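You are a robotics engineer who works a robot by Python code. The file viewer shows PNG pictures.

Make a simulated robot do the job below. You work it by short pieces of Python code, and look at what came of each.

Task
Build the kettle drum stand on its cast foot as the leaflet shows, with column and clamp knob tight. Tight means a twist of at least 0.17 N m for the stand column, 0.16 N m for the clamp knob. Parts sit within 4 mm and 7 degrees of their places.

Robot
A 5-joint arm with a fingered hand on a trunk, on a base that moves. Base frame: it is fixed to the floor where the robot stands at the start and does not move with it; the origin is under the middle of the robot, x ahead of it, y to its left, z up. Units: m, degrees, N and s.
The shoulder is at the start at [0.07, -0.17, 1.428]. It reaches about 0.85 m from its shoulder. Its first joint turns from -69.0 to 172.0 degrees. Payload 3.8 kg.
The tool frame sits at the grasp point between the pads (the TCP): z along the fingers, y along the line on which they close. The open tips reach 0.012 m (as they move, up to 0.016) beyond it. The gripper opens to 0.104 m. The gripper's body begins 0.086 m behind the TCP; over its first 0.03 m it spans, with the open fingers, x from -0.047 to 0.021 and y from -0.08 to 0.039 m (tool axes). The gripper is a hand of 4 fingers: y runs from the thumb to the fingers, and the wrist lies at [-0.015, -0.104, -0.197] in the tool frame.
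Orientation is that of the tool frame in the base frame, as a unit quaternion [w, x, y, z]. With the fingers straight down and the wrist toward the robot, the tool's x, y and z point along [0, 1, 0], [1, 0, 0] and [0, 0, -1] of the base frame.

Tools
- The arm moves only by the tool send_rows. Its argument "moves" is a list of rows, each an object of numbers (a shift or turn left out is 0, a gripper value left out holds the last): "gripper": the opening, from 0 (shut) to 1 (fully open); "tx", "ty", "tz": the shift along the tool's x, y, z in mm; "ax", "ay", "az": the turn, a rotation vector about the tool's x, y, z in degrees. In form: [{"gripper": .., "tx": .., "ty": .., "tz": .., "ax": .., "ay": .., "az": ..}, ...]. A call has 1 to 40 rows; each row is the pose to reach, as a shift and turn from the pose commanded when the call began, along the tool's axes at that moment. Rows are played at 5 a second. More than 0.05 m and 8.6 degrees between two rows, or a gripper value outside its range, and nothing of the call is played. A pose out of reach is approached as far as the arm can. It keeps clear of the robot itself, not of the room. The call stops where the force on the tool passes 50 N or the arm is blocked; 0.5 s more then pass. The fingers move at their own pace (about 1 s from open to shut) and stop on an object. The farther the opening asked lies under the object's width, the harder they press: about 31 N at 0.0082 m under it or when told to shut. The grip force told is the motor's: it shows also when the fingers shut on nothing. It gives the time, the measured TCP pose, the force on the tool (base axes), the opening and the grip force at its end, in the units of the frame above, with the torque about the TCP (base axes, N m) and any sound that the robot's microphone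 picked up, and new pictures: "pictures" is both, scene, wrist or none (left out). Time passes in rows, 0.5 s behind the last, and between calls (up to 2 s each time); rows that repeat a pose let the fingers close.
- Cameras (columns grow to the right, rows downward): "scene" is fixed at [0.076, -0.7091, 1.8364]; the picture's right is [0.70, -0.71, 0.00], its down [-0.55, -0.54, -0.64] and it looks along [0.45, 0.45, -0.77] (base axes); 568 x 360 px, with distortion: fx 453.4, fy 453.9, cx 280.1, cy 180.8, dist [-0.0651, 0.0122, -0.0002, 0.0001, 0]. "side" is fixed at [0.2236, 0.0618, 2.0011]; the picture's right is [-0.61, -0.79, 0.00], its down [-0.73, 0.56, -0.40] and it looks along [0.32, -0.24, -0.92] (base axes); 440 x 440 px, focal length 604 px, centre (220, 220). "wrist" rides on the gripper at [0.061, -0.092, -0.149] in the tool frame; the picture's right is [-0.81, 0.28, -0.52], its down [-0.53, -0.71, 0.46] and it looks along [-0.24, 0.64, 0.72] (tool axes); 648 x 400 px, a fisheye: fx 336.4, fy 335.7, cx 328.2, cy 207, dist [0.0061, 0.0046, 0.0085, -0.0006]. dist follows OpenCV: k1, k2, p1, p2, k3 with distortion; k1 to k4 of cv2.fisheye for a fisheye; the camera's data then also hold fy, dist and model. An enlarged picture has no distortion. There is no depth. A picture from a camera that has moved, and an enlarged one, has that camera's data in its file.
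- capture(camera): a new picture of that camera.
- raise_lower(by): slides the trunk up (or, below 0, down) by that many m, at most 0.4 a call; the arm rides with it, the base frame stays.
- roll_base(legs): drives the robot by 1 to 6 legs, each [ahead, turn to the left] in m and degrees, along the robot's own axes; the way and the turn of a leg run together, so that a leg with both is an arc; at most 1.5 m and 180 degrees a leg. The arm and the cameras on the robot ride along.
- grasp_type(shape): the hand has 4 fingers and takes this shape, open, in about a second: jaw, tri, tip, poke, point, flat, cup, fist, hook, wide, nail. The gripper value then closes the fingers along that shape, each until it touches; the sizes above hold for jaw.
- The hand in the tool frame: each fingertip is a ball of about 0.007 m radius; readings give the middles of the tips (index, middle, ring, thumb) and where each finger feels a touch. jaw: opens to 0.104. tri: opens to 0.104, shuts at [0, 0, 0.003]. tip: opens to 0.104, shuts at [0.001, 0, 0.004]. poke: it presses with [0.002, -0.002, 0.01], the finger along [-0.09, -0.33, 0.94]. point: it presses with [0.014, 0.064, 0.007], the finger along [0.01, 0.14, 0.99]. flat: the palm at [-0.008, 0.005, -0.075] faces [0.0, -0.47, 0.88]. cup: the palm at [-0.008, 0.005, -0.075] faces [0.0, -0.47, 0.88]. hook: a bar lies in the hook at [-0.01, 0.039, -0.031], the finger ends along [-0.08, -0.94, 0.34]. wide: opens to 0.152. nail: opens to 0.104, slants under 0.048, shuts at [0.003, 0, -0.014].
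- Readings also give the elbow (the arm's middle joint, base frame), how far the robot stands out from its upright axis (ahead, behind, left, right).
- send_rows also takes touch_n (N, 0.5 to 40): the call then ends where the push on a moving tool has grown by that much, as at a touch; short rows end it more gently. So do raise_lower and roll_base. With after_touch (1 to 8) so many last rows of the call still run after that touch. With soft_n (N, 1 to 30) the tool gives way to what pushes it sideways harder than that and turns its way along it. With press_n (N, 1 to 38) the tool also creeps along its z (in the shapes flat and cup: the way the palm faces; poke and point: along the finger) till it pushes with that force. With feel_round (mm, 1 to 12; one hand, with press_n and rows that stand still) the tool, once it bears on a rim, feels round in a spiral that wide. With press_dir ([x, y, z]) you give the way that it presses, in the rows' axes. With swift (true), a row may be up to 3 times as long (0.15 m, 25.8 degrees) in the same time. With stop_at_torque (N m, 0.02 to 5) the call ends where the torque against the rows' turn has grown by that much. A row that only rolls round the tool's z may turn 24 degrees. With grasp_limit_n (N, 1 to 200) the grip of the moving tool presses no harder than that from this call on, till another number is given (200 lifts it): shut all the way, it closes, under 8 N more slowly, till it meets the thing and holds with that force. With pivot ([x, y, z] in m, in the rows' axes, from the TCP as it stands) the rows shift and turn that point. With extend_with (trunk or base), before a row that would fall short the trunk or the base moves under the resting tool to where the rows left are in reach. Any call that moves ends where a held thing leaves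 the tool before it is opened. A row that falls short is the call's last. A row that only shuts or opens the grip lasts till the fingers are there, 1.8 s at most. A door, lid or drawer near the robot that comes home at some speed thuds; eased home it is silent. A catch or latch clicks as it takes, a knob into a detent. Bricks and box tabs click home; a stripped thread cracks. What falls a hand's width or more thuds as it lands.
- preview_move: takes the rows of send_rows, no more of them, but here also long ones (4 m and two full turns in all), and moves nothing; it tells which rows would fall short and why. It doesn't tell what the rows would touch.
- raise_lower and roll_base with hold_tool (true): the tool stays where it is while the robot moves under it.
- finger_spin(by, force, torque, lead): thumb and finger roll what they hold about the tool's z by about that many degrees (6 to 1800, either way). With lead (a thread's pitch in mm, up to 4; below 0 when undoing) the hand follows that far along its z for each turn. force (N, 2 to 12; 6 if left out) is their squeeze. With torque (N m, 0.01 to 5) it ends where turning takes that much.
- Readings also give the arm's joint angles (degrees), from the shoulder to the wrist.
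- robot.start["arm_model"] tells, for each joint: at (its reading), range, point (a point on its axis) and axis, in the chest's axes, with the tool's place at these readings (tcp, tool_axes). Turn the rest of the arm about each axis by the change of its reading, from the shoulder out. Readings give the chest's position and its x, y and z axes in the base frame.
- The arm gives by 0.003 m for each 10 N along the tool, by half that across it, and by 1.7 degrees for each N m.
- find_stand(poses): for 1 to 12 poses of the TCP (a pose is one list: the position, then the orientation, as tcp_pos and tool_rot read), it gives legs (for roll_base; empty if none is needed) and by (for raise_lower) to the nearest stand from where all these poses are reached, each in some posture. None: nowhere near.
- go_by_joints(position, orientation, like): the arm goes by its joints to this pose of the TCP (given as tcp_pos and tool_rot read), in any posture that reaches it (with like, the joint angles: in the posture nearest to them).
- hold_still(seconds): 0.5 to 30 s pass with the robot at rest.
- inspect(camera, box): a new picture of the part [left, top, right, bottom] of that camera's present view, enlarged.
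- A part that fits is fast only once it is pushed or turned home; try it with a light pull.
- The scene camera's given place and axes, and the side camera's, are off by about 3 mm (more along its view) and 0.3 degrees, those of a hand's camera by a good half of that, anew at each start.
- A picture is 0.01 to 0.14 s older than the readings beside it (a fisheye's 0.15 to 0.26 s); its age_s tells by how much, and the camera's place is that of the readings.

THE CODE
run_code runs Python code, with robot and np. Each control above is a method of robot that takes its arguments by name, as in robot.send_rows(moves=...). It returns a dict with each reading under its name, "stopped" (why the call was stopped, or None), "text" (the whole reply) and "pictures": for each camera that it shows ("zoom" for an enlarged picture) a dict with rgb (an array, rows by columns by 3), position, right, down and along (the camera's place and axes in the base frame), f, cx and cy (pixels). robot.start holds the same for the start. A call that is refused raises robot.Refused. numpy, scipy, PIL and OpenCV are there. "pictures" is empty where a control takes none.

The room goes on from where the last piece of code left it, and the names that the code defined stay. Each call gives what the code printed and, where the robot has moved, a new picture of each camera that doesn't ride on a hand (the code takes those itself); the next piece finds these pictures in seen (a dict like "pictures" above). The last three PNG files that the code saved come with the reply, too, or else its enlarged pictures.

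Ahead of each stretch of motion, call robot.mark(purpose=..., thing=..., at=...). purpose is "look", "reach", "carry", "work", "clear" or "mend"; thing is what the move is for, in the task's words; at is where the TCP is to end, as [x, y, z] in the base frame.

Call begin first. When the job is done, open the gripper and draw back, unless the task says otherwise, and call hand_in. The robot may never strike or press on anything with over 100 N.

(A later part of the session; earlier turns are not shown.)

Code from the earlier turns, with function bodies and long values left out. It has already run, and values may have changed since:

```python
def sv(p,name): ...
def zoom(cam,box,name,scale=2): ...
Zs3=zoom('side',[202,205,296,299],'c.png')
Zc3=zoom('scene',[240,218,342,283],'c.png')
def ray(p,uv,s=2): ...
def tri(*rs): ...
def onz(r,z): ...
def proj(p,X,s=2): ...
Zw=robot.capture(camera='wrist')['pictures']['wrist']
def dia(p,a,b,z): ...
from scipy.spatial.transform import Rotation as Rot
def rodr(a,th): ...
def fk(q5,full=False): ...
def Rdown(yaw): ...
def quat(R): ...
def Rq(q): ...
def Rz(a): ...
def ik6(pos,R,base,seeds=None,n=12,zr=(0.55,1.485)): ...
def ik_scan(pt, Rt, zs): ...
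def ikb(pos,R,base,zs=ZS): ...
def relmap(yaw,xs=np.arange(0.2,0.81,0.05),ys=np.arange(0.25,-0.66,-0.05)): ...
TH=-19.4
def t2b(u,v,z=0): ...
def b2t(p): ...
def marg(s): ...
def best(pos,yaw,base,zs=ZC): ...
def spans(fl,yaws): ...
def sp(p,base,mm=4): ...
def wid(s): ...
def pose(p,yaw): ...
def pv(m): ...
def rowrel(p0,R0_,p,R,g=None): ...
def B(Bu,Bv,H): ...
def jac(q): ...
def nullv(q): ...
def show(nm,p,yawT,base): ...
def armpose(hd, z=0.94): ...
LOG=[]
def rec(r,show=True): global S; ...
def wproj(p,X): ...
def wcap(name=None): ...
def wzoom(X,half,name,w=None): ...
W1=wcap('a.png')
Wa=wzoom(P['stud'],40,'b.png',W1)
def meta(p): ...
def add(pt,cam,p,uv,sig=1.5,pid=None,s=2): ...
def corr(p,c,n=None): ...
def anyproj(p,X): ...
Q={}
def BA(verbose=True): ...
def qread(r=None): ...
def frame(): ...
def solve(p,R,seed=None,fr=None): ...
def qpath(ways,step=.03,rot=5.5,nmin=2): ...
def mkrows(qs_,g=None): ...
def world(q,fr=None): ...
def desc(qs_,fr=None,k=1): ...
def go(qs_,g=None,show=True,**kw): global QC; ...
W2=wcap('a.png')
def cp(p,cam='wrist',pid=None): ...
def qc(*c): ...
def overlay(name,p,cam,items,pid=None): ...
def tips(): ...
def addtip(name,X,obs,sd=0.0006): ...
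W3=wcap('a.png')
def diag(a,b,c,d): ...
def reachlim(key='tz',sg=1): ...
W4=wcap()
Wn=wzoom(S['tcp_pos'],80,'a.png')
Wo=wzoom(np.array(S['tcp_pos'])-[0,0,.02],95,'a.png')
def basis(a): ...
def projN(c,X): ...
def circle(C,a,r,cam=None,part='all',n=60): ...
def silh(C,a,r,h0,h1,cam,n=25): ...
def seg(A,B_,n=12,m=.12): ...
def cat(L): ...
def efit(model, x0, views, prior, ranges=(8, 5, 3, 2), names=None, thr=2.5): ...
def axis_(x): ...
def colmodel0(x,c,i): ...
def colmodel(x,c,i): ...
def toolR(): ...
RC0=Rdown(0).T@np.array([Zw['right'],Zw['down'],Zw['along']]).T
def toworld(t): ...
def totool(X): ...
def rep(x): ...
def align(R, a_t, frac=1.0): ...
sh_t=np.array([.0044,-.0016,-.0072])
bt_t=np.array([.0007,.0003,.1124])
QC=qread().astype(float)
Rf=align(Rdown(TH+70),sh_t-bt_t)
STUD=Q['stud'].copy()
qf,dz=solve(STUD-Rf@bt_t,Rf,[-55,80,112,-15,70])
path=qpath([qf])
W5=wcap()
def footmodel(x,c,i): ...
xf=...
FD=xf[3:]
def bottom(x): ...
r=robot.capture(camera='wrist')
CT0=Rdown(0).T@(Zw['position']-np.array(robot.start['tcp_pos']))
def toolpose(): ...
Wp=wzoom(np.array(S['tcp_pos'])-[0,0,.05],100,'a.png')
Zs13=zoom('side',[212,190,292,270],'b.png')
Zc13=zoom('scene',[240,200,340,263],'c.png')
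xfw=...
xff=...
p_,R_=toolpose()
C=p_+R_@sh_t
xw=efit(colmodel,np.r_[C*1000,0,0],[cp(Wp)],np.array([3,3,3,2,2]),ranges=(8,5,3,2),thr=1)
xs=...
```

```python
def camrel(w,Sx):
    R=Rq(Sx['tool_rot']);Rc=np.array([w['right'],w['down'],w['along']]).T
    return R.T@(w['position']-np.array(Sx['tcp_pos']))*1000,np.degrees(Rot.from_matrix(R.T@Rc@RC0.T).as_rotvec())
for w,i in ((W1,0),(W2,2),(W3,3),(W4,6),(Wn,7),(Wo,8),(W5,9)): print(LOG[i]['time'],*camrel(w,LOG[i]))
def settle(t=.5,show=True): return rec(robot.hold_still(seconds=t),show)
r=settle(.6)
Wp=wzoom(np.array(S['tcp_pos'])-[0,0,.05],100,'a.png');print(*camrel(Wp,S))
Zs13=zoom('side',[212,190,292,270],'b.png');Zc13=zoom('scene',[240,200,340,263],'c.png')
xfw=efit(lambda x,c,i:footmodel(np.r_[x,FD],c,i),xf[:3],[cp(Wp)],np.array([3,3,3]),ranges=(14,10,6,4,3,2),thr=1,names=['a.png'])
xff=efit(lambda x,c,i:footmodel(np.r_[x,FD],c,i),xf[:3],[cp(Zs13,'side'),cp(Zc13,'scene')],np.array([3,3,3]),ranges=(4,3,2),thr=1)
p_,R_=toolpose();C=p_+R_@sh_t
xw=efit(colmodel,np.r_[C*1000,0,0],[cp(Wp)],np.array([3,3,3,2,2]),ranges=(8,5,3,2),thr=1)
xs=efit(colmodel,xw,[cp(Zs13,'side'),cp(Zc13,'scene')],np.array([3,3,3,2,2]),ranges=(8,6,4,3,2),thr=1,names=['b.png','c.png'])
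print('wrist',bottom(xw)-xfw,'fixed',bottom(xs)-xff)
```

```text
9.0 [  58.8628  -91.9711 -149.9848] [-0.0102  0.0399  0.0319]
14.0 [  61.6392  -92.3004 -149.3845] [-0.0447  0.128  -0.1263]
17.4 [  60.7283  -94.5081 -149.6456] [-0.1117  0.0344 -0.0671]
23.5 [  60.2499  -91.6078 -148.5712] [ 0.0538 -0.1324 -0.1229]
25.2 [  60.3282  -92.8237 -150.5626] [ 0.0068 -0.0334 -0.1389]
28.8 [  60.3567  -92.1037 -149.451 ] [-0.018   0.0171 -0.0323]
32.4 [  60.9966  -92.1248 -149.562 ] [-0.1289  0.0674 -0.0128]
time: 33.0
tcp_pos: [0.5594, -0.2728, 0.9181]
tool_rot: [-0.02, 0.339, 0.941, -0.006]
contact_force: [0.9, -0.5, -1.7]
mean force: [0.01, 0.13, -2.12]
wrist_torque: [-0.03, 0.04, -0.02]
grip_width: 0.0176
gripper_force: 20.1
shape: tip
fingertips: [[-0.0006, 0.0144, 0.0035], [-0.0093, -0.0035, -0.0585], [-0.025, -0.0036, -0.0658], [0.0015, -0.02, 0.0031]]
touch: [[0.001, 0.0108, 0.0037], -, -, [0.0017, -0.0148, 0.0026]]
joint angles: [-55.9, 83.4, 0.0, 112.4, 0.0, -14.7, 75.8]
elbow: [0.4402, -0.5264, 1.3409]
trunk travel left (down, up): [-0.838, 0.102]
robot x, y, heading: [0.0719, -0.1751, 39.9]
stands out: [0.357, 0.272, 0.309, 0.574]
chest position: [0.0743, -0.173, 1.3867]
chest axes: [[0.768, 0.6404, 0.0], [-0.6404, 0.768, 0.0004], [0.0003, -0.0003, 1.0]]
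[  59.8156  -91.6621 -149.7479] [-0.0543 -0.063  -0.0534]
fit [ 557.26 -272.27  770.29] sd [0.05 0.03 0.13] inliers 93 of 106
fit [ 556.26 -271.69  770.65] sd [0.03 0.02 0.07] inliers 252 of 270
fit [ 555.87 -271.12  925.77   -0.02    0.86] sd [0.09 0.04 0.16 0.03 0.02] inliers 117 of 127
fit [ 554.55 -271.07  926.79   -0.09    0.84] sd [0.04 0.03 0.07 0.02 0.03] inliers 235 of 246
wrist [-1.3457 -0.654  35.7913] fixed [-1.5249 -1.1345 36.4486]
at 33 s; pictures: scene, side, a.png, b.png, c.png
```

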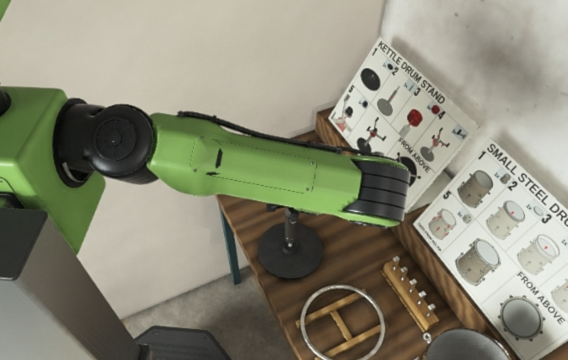

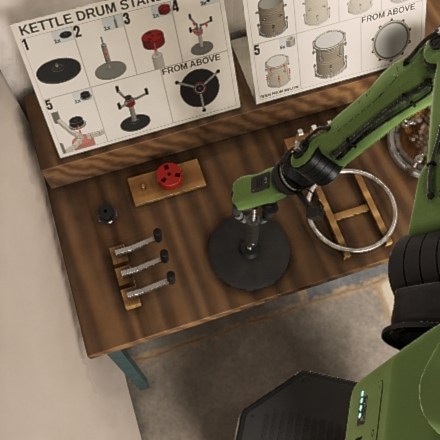

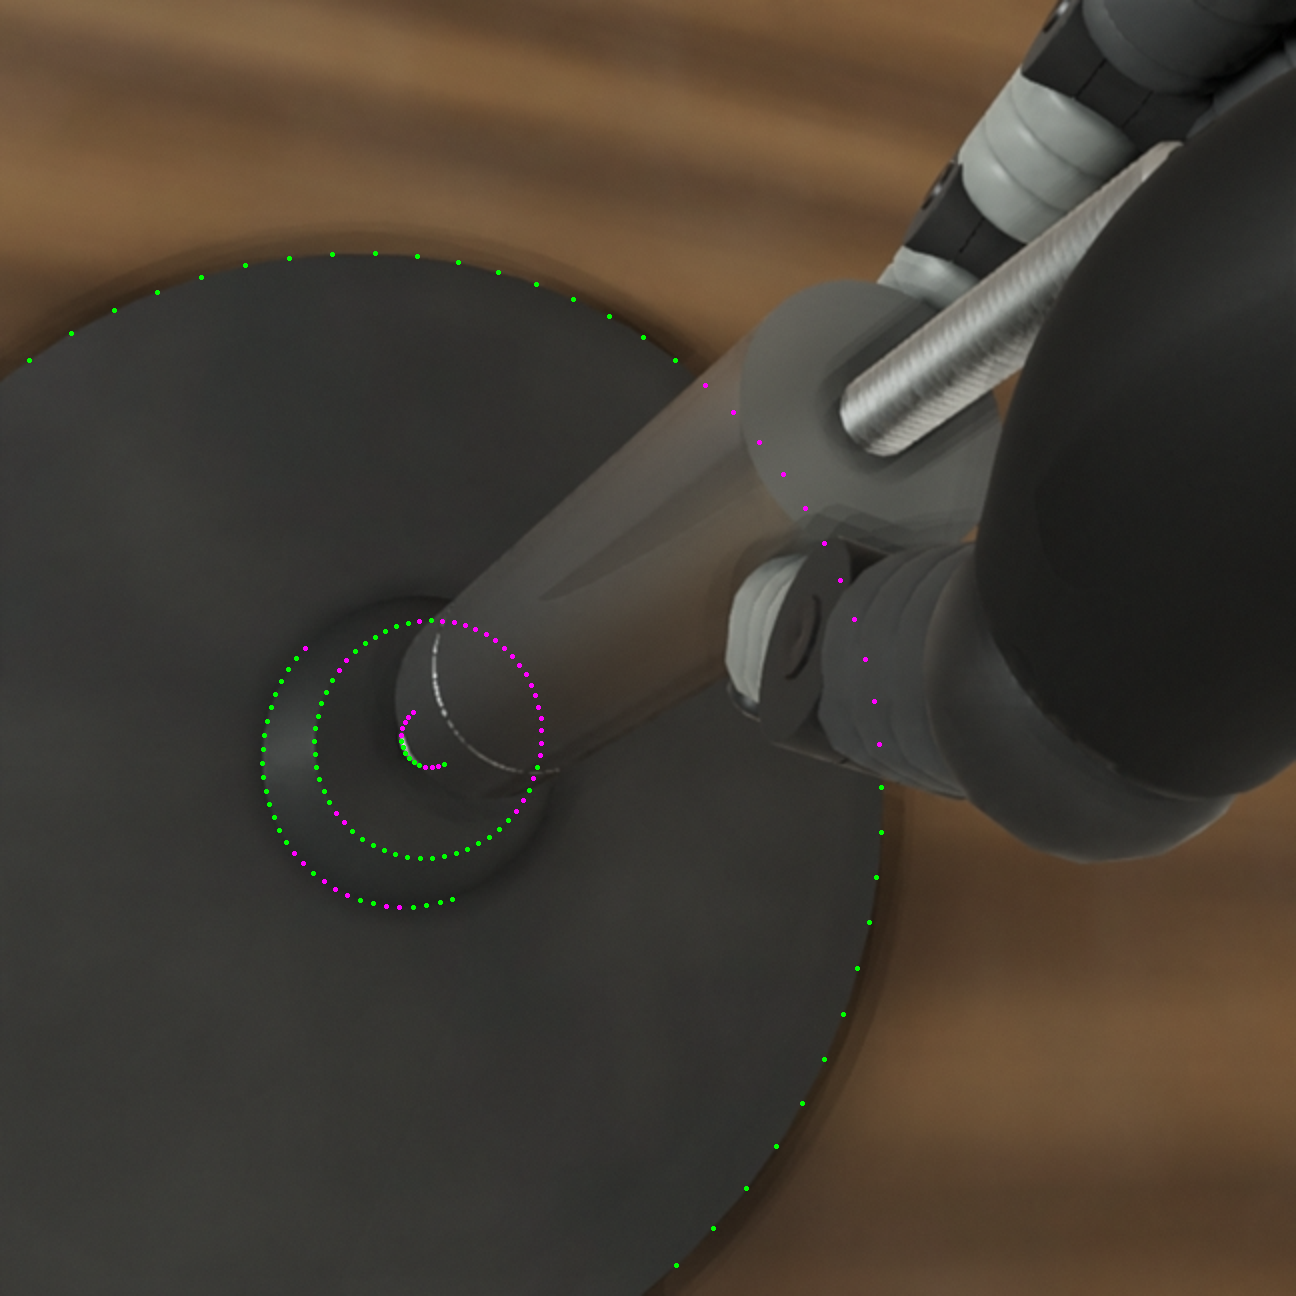

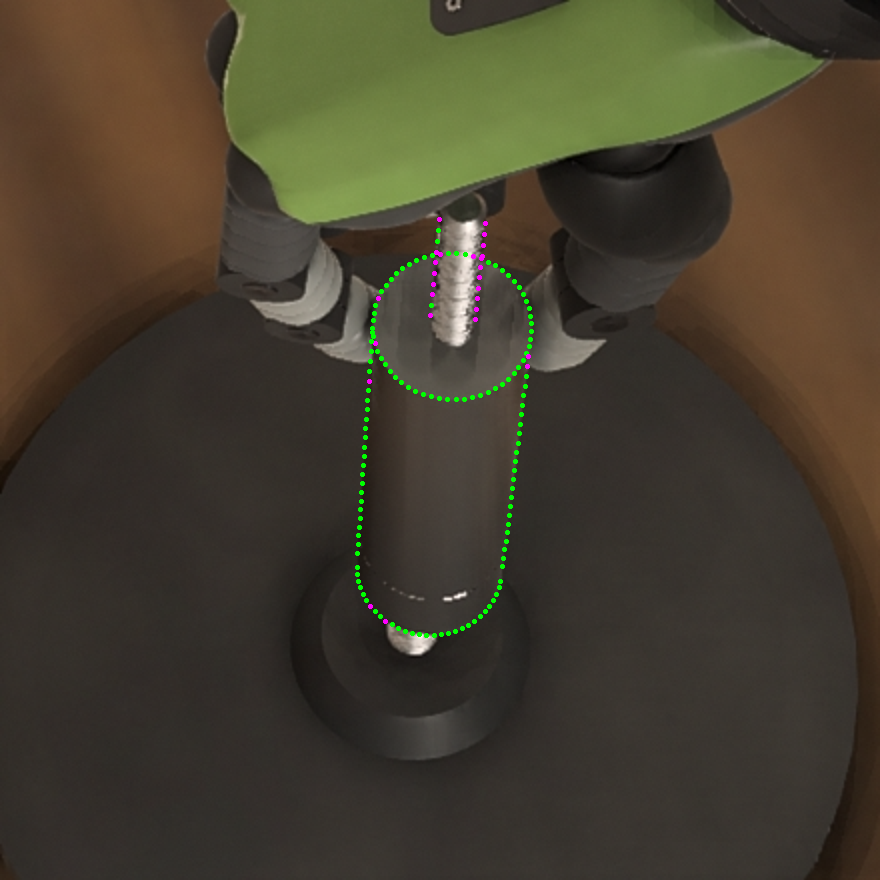

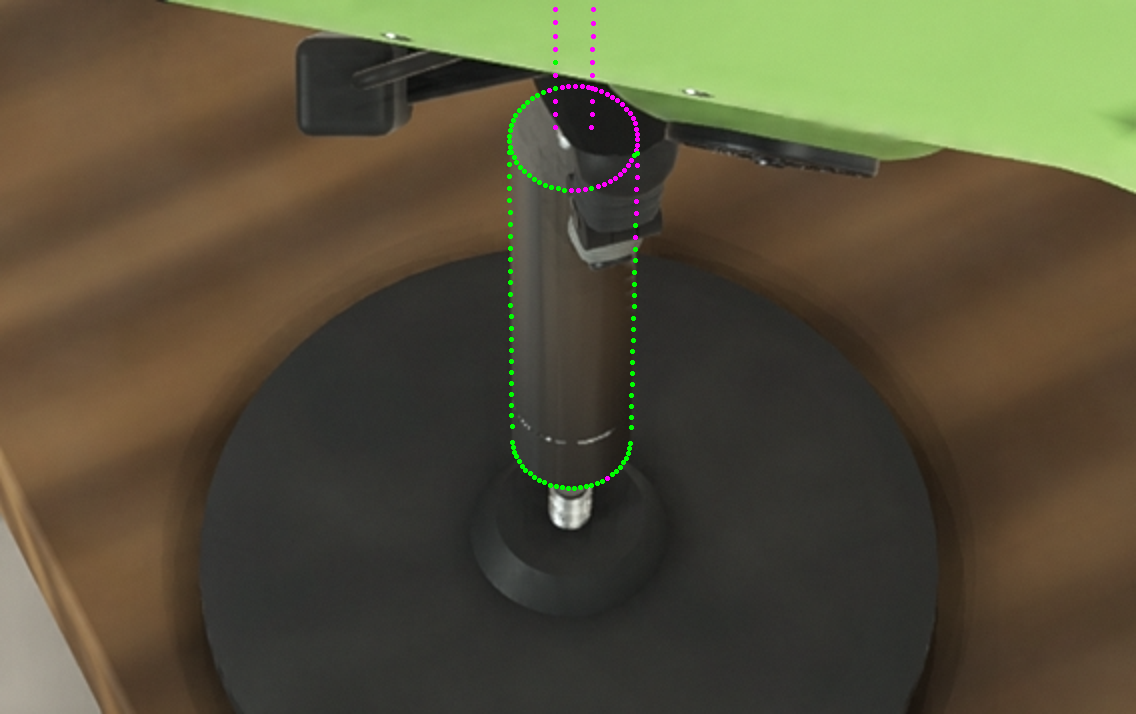

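```python
CT0=np.array([.0605,-.092,-.1496]);SN=np.array([.8,.8,.8,.08,.08,.08])
def nudge_q(dxy,pivot,a_now=None,dyaw=0,frac=1.):
    # joints that shift the world point 'pivot' (riding on the tool) by dxy and set axis a_now upright; returns q and its height change
    global QC
    QC=qread().astype(float);fr=frame();p,R=world(QC,fr);pv_t=R.T@(np.array(pivot)-p)
    R2=R if a_now is None else align(R,R.T@a_now,frac)
    R2=Rz(dyaw)@R2
    q,dz=solve(np.array(pivot)+np.r_[dxy[:2],0]-R2@pv_t,R2,fr=fr);return q,-dz
def meas_col(xg,names=True):
    global xs,xw,xfw
    Wp=wzoom(np.array(S['tcp_pos'])-[0,0,.05],100,'a.png')
    Za=zoom('side',[212,190,292,270],'b.png');Zb=zoom('scene',[240,200,340,263],'c.png')
    xfw=efit(lambda x,c,i:footmodel(np.r_[x,FD],c,i),xf[:3],[cp(Wp)],np.array([3,3,3]),ranges=(10,6,4,3,2),thr=1)
    xs=efit(colmodel,xg,[cp(Za,'side'),cp(Zb,'scene')],np.array([3,3,3,2,2]),ranges=(8,6,4,3,2),thr=1,names=['b.png','c.png'])
    xw=efit(colmodel,xs+np.r_[xfw-xff,0,0],[cp(Wp)],np.array([3,3,3,2,2]),ranges=(8,5,3,2),thr=1,names=['a.png'])
    print('bottom over boss: wrist',bottom(xw)-xfw,'fixed',bottom(xs)-xff)
q,dh=nudge_q([.00145,.00095],bottom(xs)/1000,axis_(xs[3:5]));print(q-QC,dh)
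r=go(qpath([q]),show=False)
r=rec(robot.raise_lower(by=float(-.0190-dh)),False);settle()
meas_col(np.r_[xff[:2],xs[2]-19,0,0])
```

```text
[ 0.3508 -0.7291 -0.9259  1.5167 -0.3365] -0.0010237749348280087
!! joints differ [ 0.3492 -0.9709  0.1259 -0.2167 -1.0635] None
time: 35.5
tcp_pos: [0.5617, -0.2739, 0.9001]
tool_rot: [-0.019, 0.338, 0.941, 0.004]
contact_force: [-0.7, 0.5, -1.8]
mean force: [-0.21, -0.06, -1.69]
wrist_torque: [0.01, -0.04, 0.02]
grip_width: 0.0176
gripper_force: 19.9
shape: tip
fingertips: [[-0.0006, 0.0144, 0.0035], [-0.0093, -0.0035, -0.0585], [-0.025, -0.0036, -0.0658], [0.0015, -0.02, 0.0031]]
touch: [[0.0011, 0.0113, 0.0044], -, -, [0.0012, -0.0151, 0.0033]]
joint angles: [-55.2, 81.7, 0.0, 111.6, 0.0, -13.3, 74.4]
elbow: [0.435, -0.5302, 1.3158]
trunk travel left (down, up): [-0.82, 0.12]
robot x, y, heading: [0.0719, -0.1751, 39.9]
stands out: [0.357, 0.272, 0.309, 0.573]
chest position: [0.0742, -0.1729, 1.3686]
chest axes: [[0.768, 0.6404, -0.0001], [-0.6404, 0.768, 0.0004], [0.0003, -0.0002, 1.0]]
fit [ 558.17 -271.96  770.91] sd [0.05 0.03 0.12] inliers 88 of 97
fit [ 555.67 -271.36  908.35   -0.45   -0.21] sd [0.04 0.04 0.1  0.03 0.03] inliers 196 of 219
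fit [ 557.77 -271.38  907.67   -0.57   -0.15] sd [0.09 0.04 0.15 0.03 0.02] inliers 123 of 132
bottom over boss: wrist [ 0.7915  0.8907 17.0642] fixed [ 0.3465  0.7694 18.0035]
at 36 s; pictures: scene, side, b.png, c.png, a.png
```

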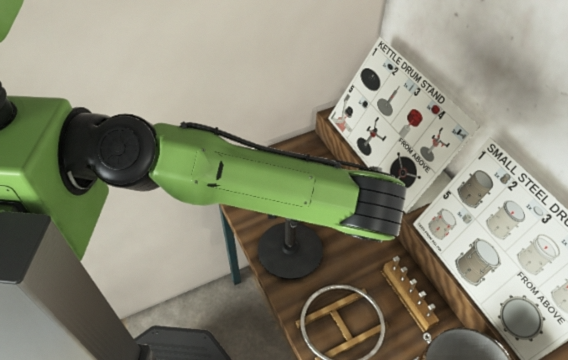

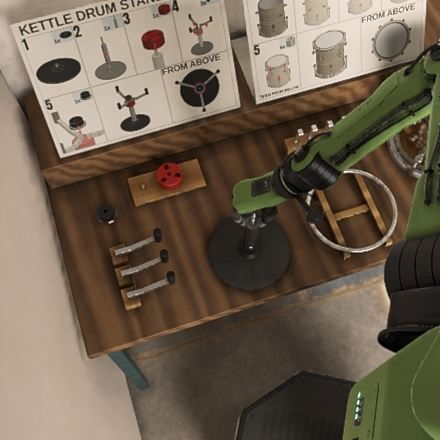

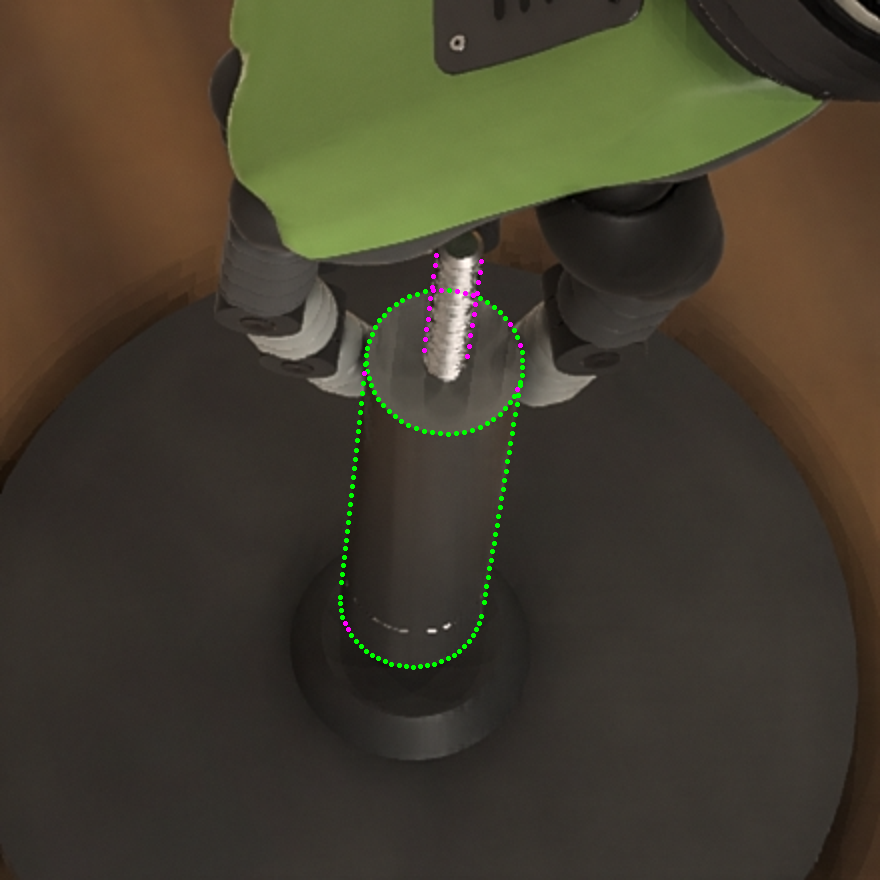

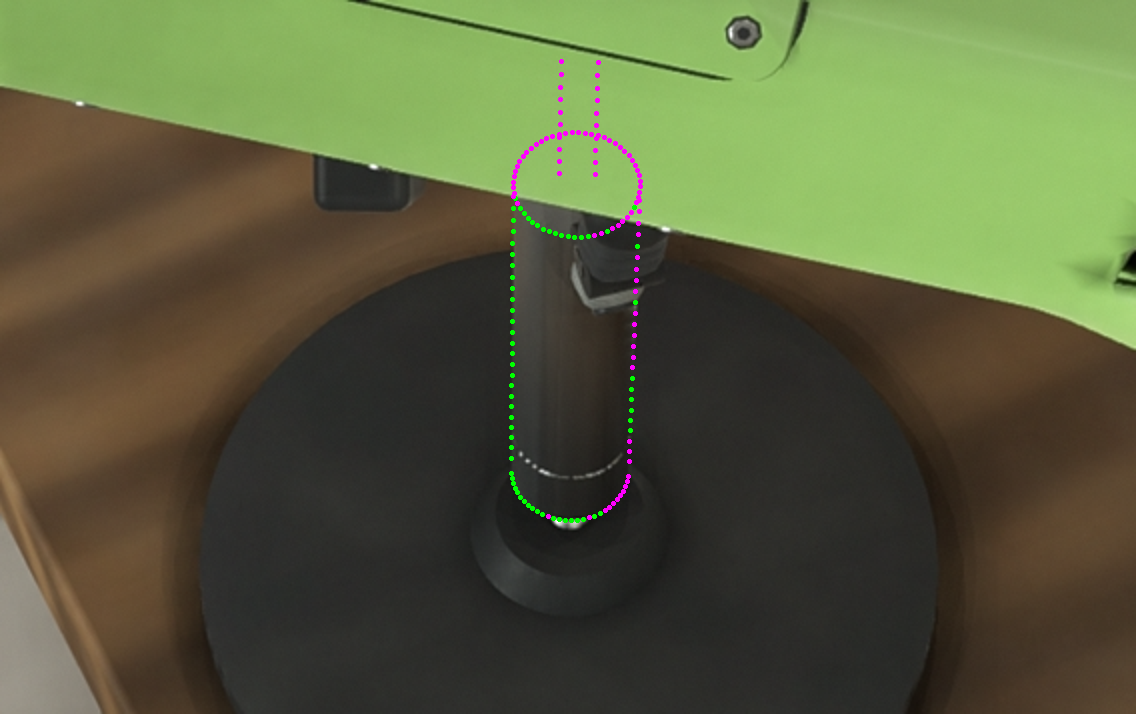

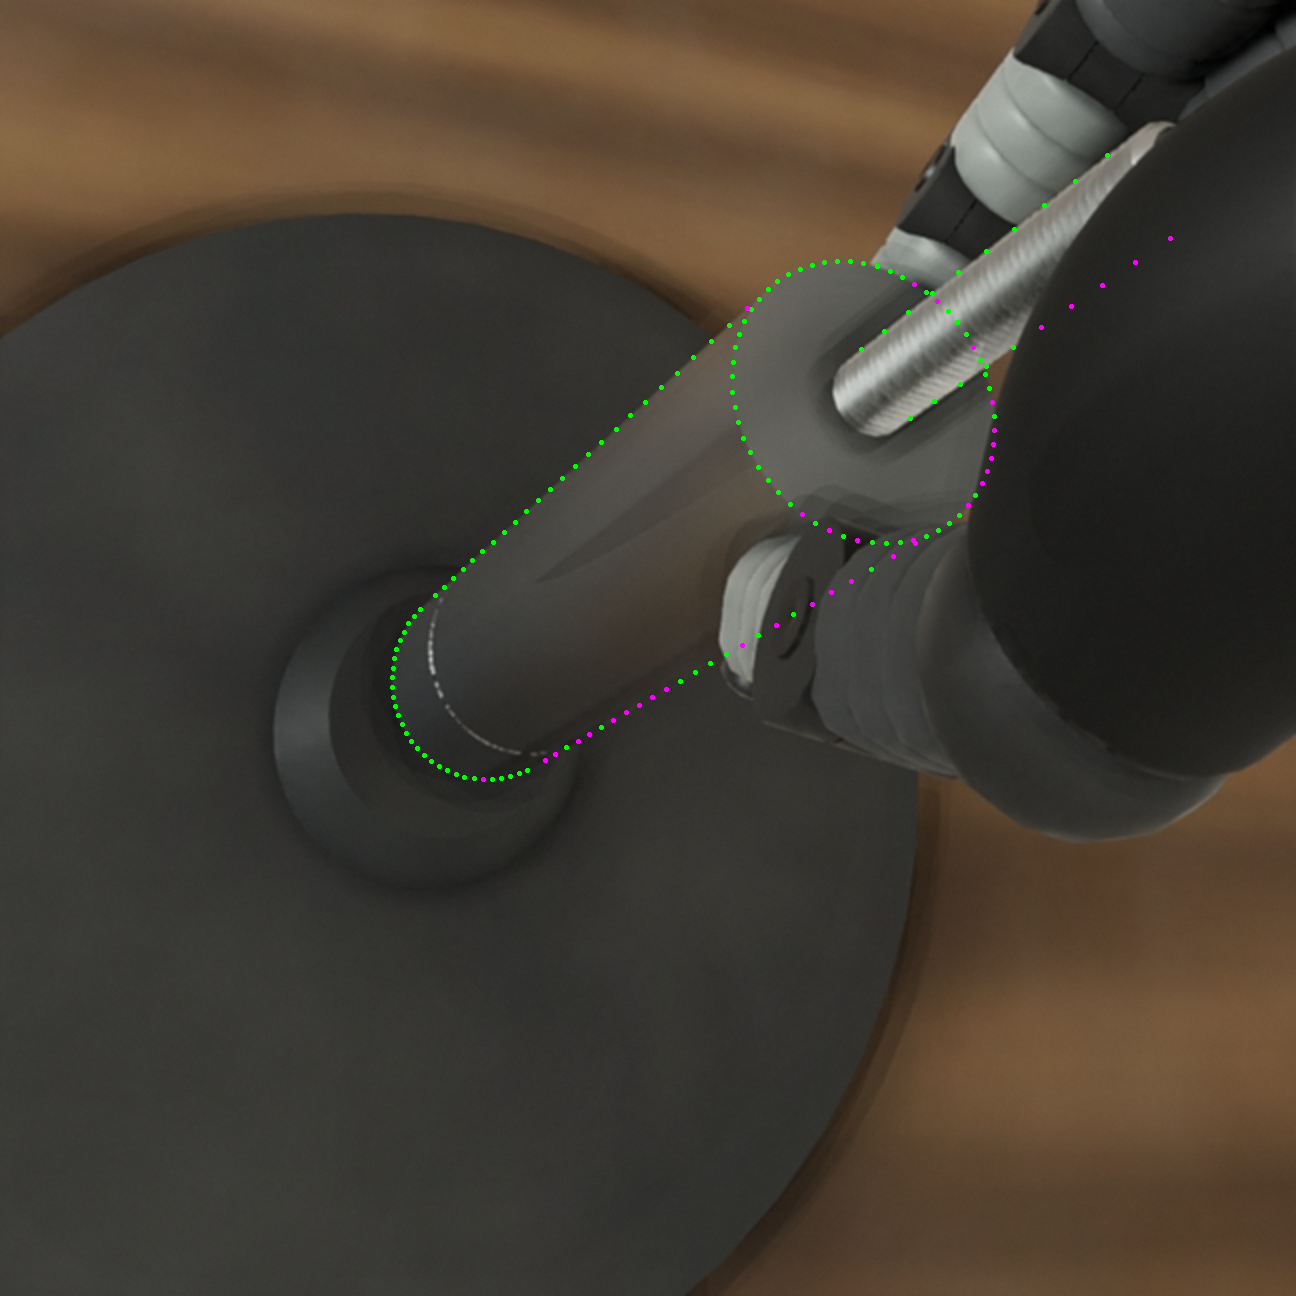

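```python
q,dh=nudge_q([-.00045,-.0008],bottom(xs)/1000);print(q-QC,dh)
r=go([q],show=False)
r=rec(robot.raise_lower(by=-0.012,touch_n=5));settle()
meas_col(np.r_[xs[:2],xs[2]+(S['tcp_pos'][2]-.9001)*1000,xs[3:]])
```

```text
[-0.0292 -0.1978 -0.0967  0.101  -0.1999] -0.0007292784505376136
time: 37.4
tcp_pos: [0.5599, -0.2733, 0.8886]
tool_rot: [-0.019, 0.338, 0.941, 0.004]
contact_force: [0.5, 1.1, -4.7]
wrist_torque: [0.01, -0.03, 0.0]
grip_width: 0.0172
gripper_force: 19.9
shape: tip
fingertips: [[-0.0006, 0.0144, 0.0035], [-0.0093, -0.0035, -0.0585], [-0.025, -0.0036, -0.0658], [0.0014, -0.0194, 0.0031]]
touch: [[0.0015, 0.0122, 0.004], -, -, [0.0021, -0.0141, 0.0029]]
joint angles: [-55.2, 81.3, 0.0, 111.3, 0.0, -13.0, 74.0]
elbow: [0.4319, -0.5299, 1.3082]
trunk travel left (down, up): [-0.811, 0.129]
robot x, y, heading: [0.0719, -0.1751, 39.9]
stands out: [0.356, 0.272, 0.309, 0.573]
chest position: [0.0754, -0.1728, 1.359]
chest axes: [[0.7679, 0.6406, -0.0012], [-0.6406, 0.7679, 0.0006], [0.0013, 0.0003, 1.0]]
stopped: the force on the tool changed by as much as was asked; the commanded pose is now the measured one
time: 37.9
tcp_pos: [0.5609, -0.2737, 0.8898]
tool_rot: [-0.019, 0.338, 0.941, 0.005]
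contact_force: [0.2, -0.1, -2.4]
mean force: [0.78, 1.37, -4.43]
wrist_torque: [0.03, -0.01, 0.0]
grip_width: 0.0172
gripper_force: 20.1
shape: tip
fingertips: [[-0.0006, 0.0144, 0.0035], [-0.0093, -0.0035, -0.0585], [-0.025, -0.0036, -0.0658], [0.0014, -0.0194, 0.0031]]
touch: [[0.0008, 0.0124, 0.0034], -, -, [0.0016, -0.0133, 0.0028]]
joint angles: [-55.2, 81.4, 0.0, 111.4, 0.0, -13.1, 74.0]
elbow: [0.4319, -0.5299, 1.3082]
trunk travel left (down, up): [-0.811, 0.129]
robot x, y, heading: [0.0719, -0.1751, 39.9]
stands out: [0.355, 0.272, 0.309, 0.573]
chest position: [0.0738, -0.1747, 1.3593]
chest axes: [[0.7681, 0.6403, 0.0003], [-0.6403, 0.7681, 0.0002], [-0.0001, -0.0003, 1.0]]
fit [ 556.23 -271.85  773.25] sd [0.04 0.03 0.11] inliers 92 of 110
fit [ 555.61 -271.53  898.1    -0.21    0.27] sd [0.04 0.04 0.09 0.03 0.03] inliers 195 of 214
fit [ 555.92 -271.64  899.27   -0.22    0.2 ] sd [0.1  0.05 0.16 0.03 0.02] inliers 117 of 130
bottom over boss: wrist [ 0.1577 -0.1972  6.3211] fixed [-0.2116 -0.3969  7.7491]
at 38 s; pictures: scene, side, b.png, c.png, a.png
```

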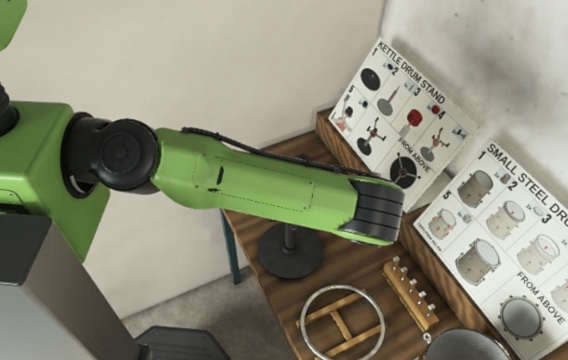

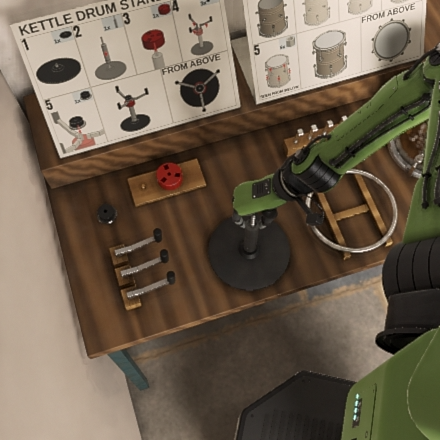

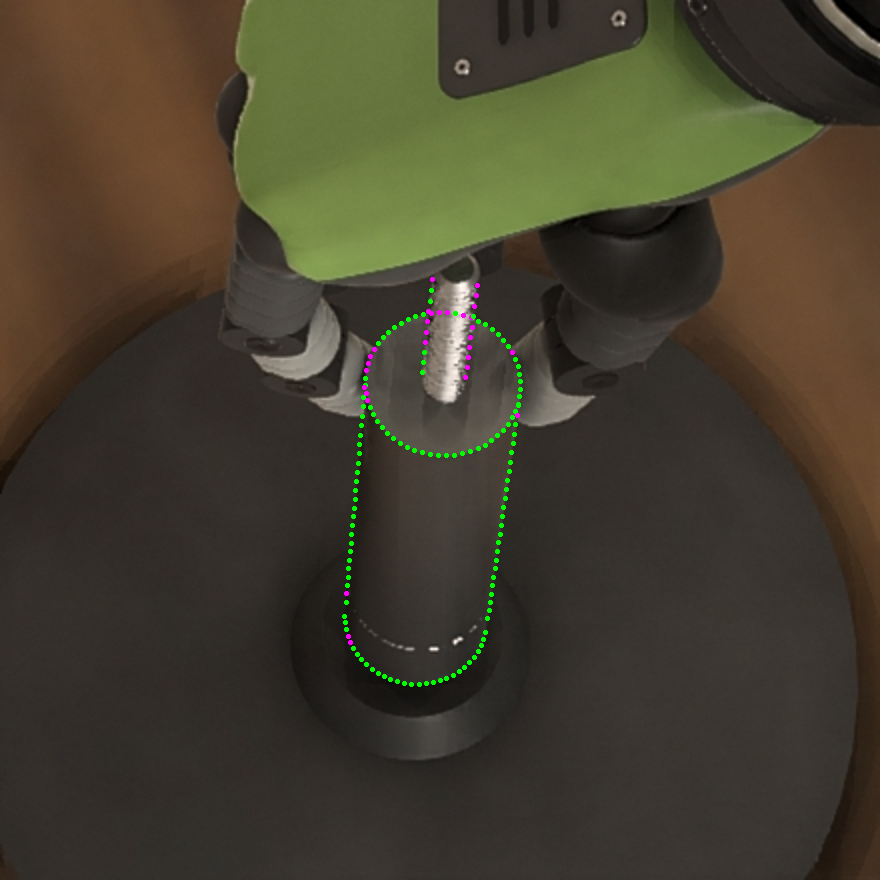

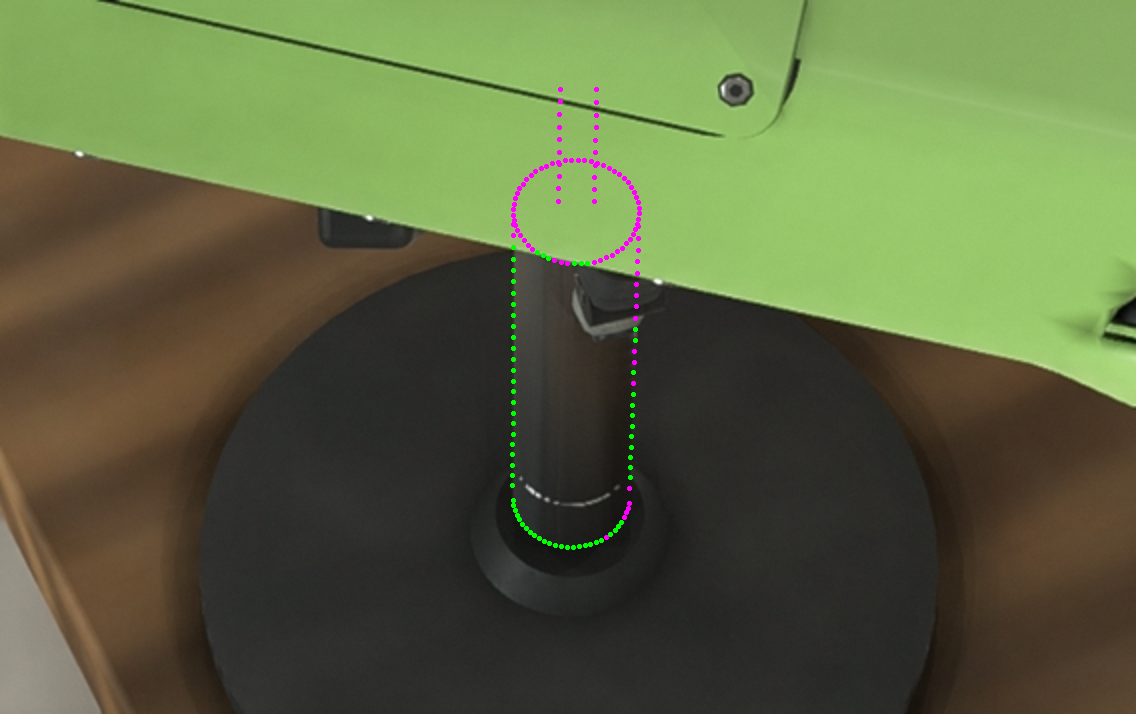

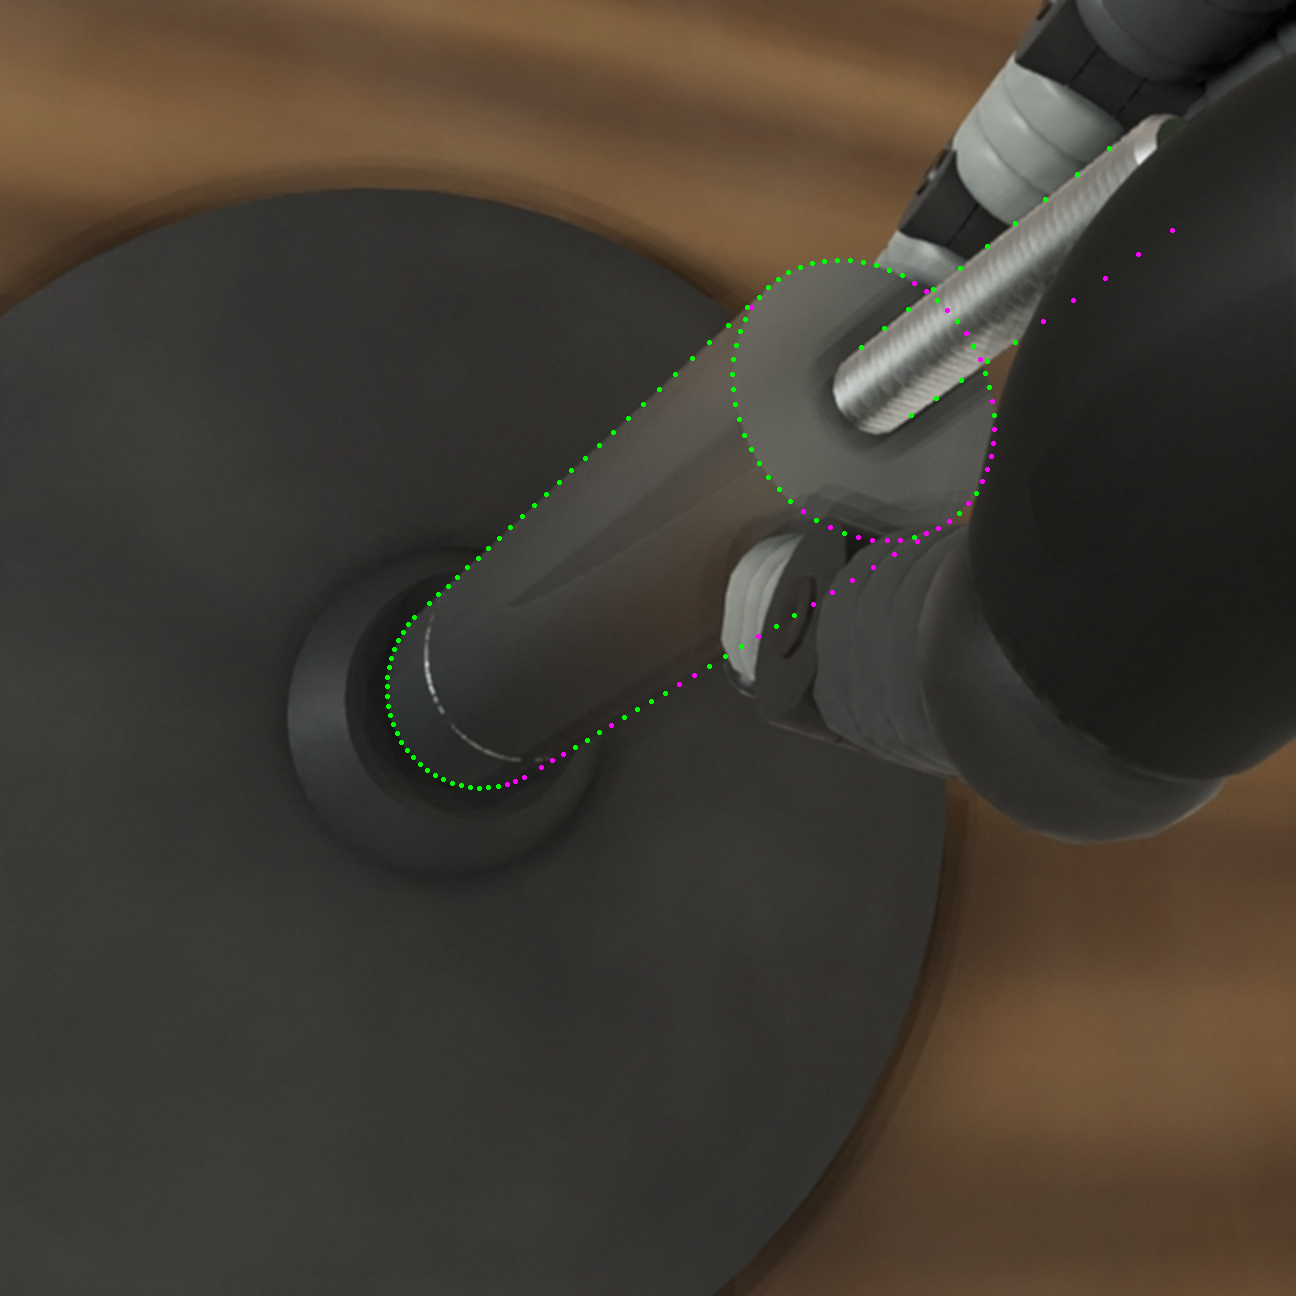

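```python
robot.mark(purpose='work',thing='stand column',at=[.560,-.273,.883])
r=rec(robot.finger_spin(by=180,force=8,torque=0.12));settle(show=False)
meas_col(np.r_[xs[:2],xs[2]-.7,xs[3:]])
```

```text
time: 89.0
tcp_pos: [0.559, -0.2749, 0.8922]
tool_rot: [-0.018, 0.23, 0.973, 0.006]
contact_force: [-0.1, 0.7, 0.2]
wrist_torque: [0.01, 0.0, -0.02]
grip_width: 0.0403
gripper_force: 0.0
shape: tip
fingertips: [[0.0001, 0.0288, 0.004], [-0.0092, -0.004, -0.0482], [-0.0255, -0.0072, -0.0559], [-0.0005, -0.0293, 0.0028]]
joint angles: [-57.0, 85.5, 0.0, 107.6, 0.0, -1.9, 67.2]
elbow: [0.4488, -0.5204, 1.3157]
trunk travel left (down, up): [-0.811, 0.129]
robot x, y, heading: [0.0719, -0.1751, 39.9]
stands out: [0.358, 0.272, 0.309, 0.571]
chest position: [0.074, -0.1739, 1.3592]
chest axes: [[0.768, 0.6404, 0.0], [-0.6404, 0.768, 0.0003], [0.0002, -0.0003, 1.0]]
fingers rolled: 159.0
strokes: 7
stopped: it turns too hard, or the strokes slip, at about 0.00 N m
fit [ 556.94 -270.48  771.63] sd [0.05 0.04 0.11] inliers 63 of 79
fit [ 559.06 -271.1   897.79    1.59    0.61] sd [0.1  0.1  0.14 0.05 0.06] inliers 81 of 110
fit [ 561.11 -269.    896.9     0.6     0.69] sd [0.19 0.13 0.3  0.07 0.05] inliers 29 of 44
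bottom over boss: wrist [2.908  0.0461 5.5851] fixed [-0.5247 -0.6731  7.4904]
at 90 s; pictures: scene, side, b.png, c.png, a.png
```

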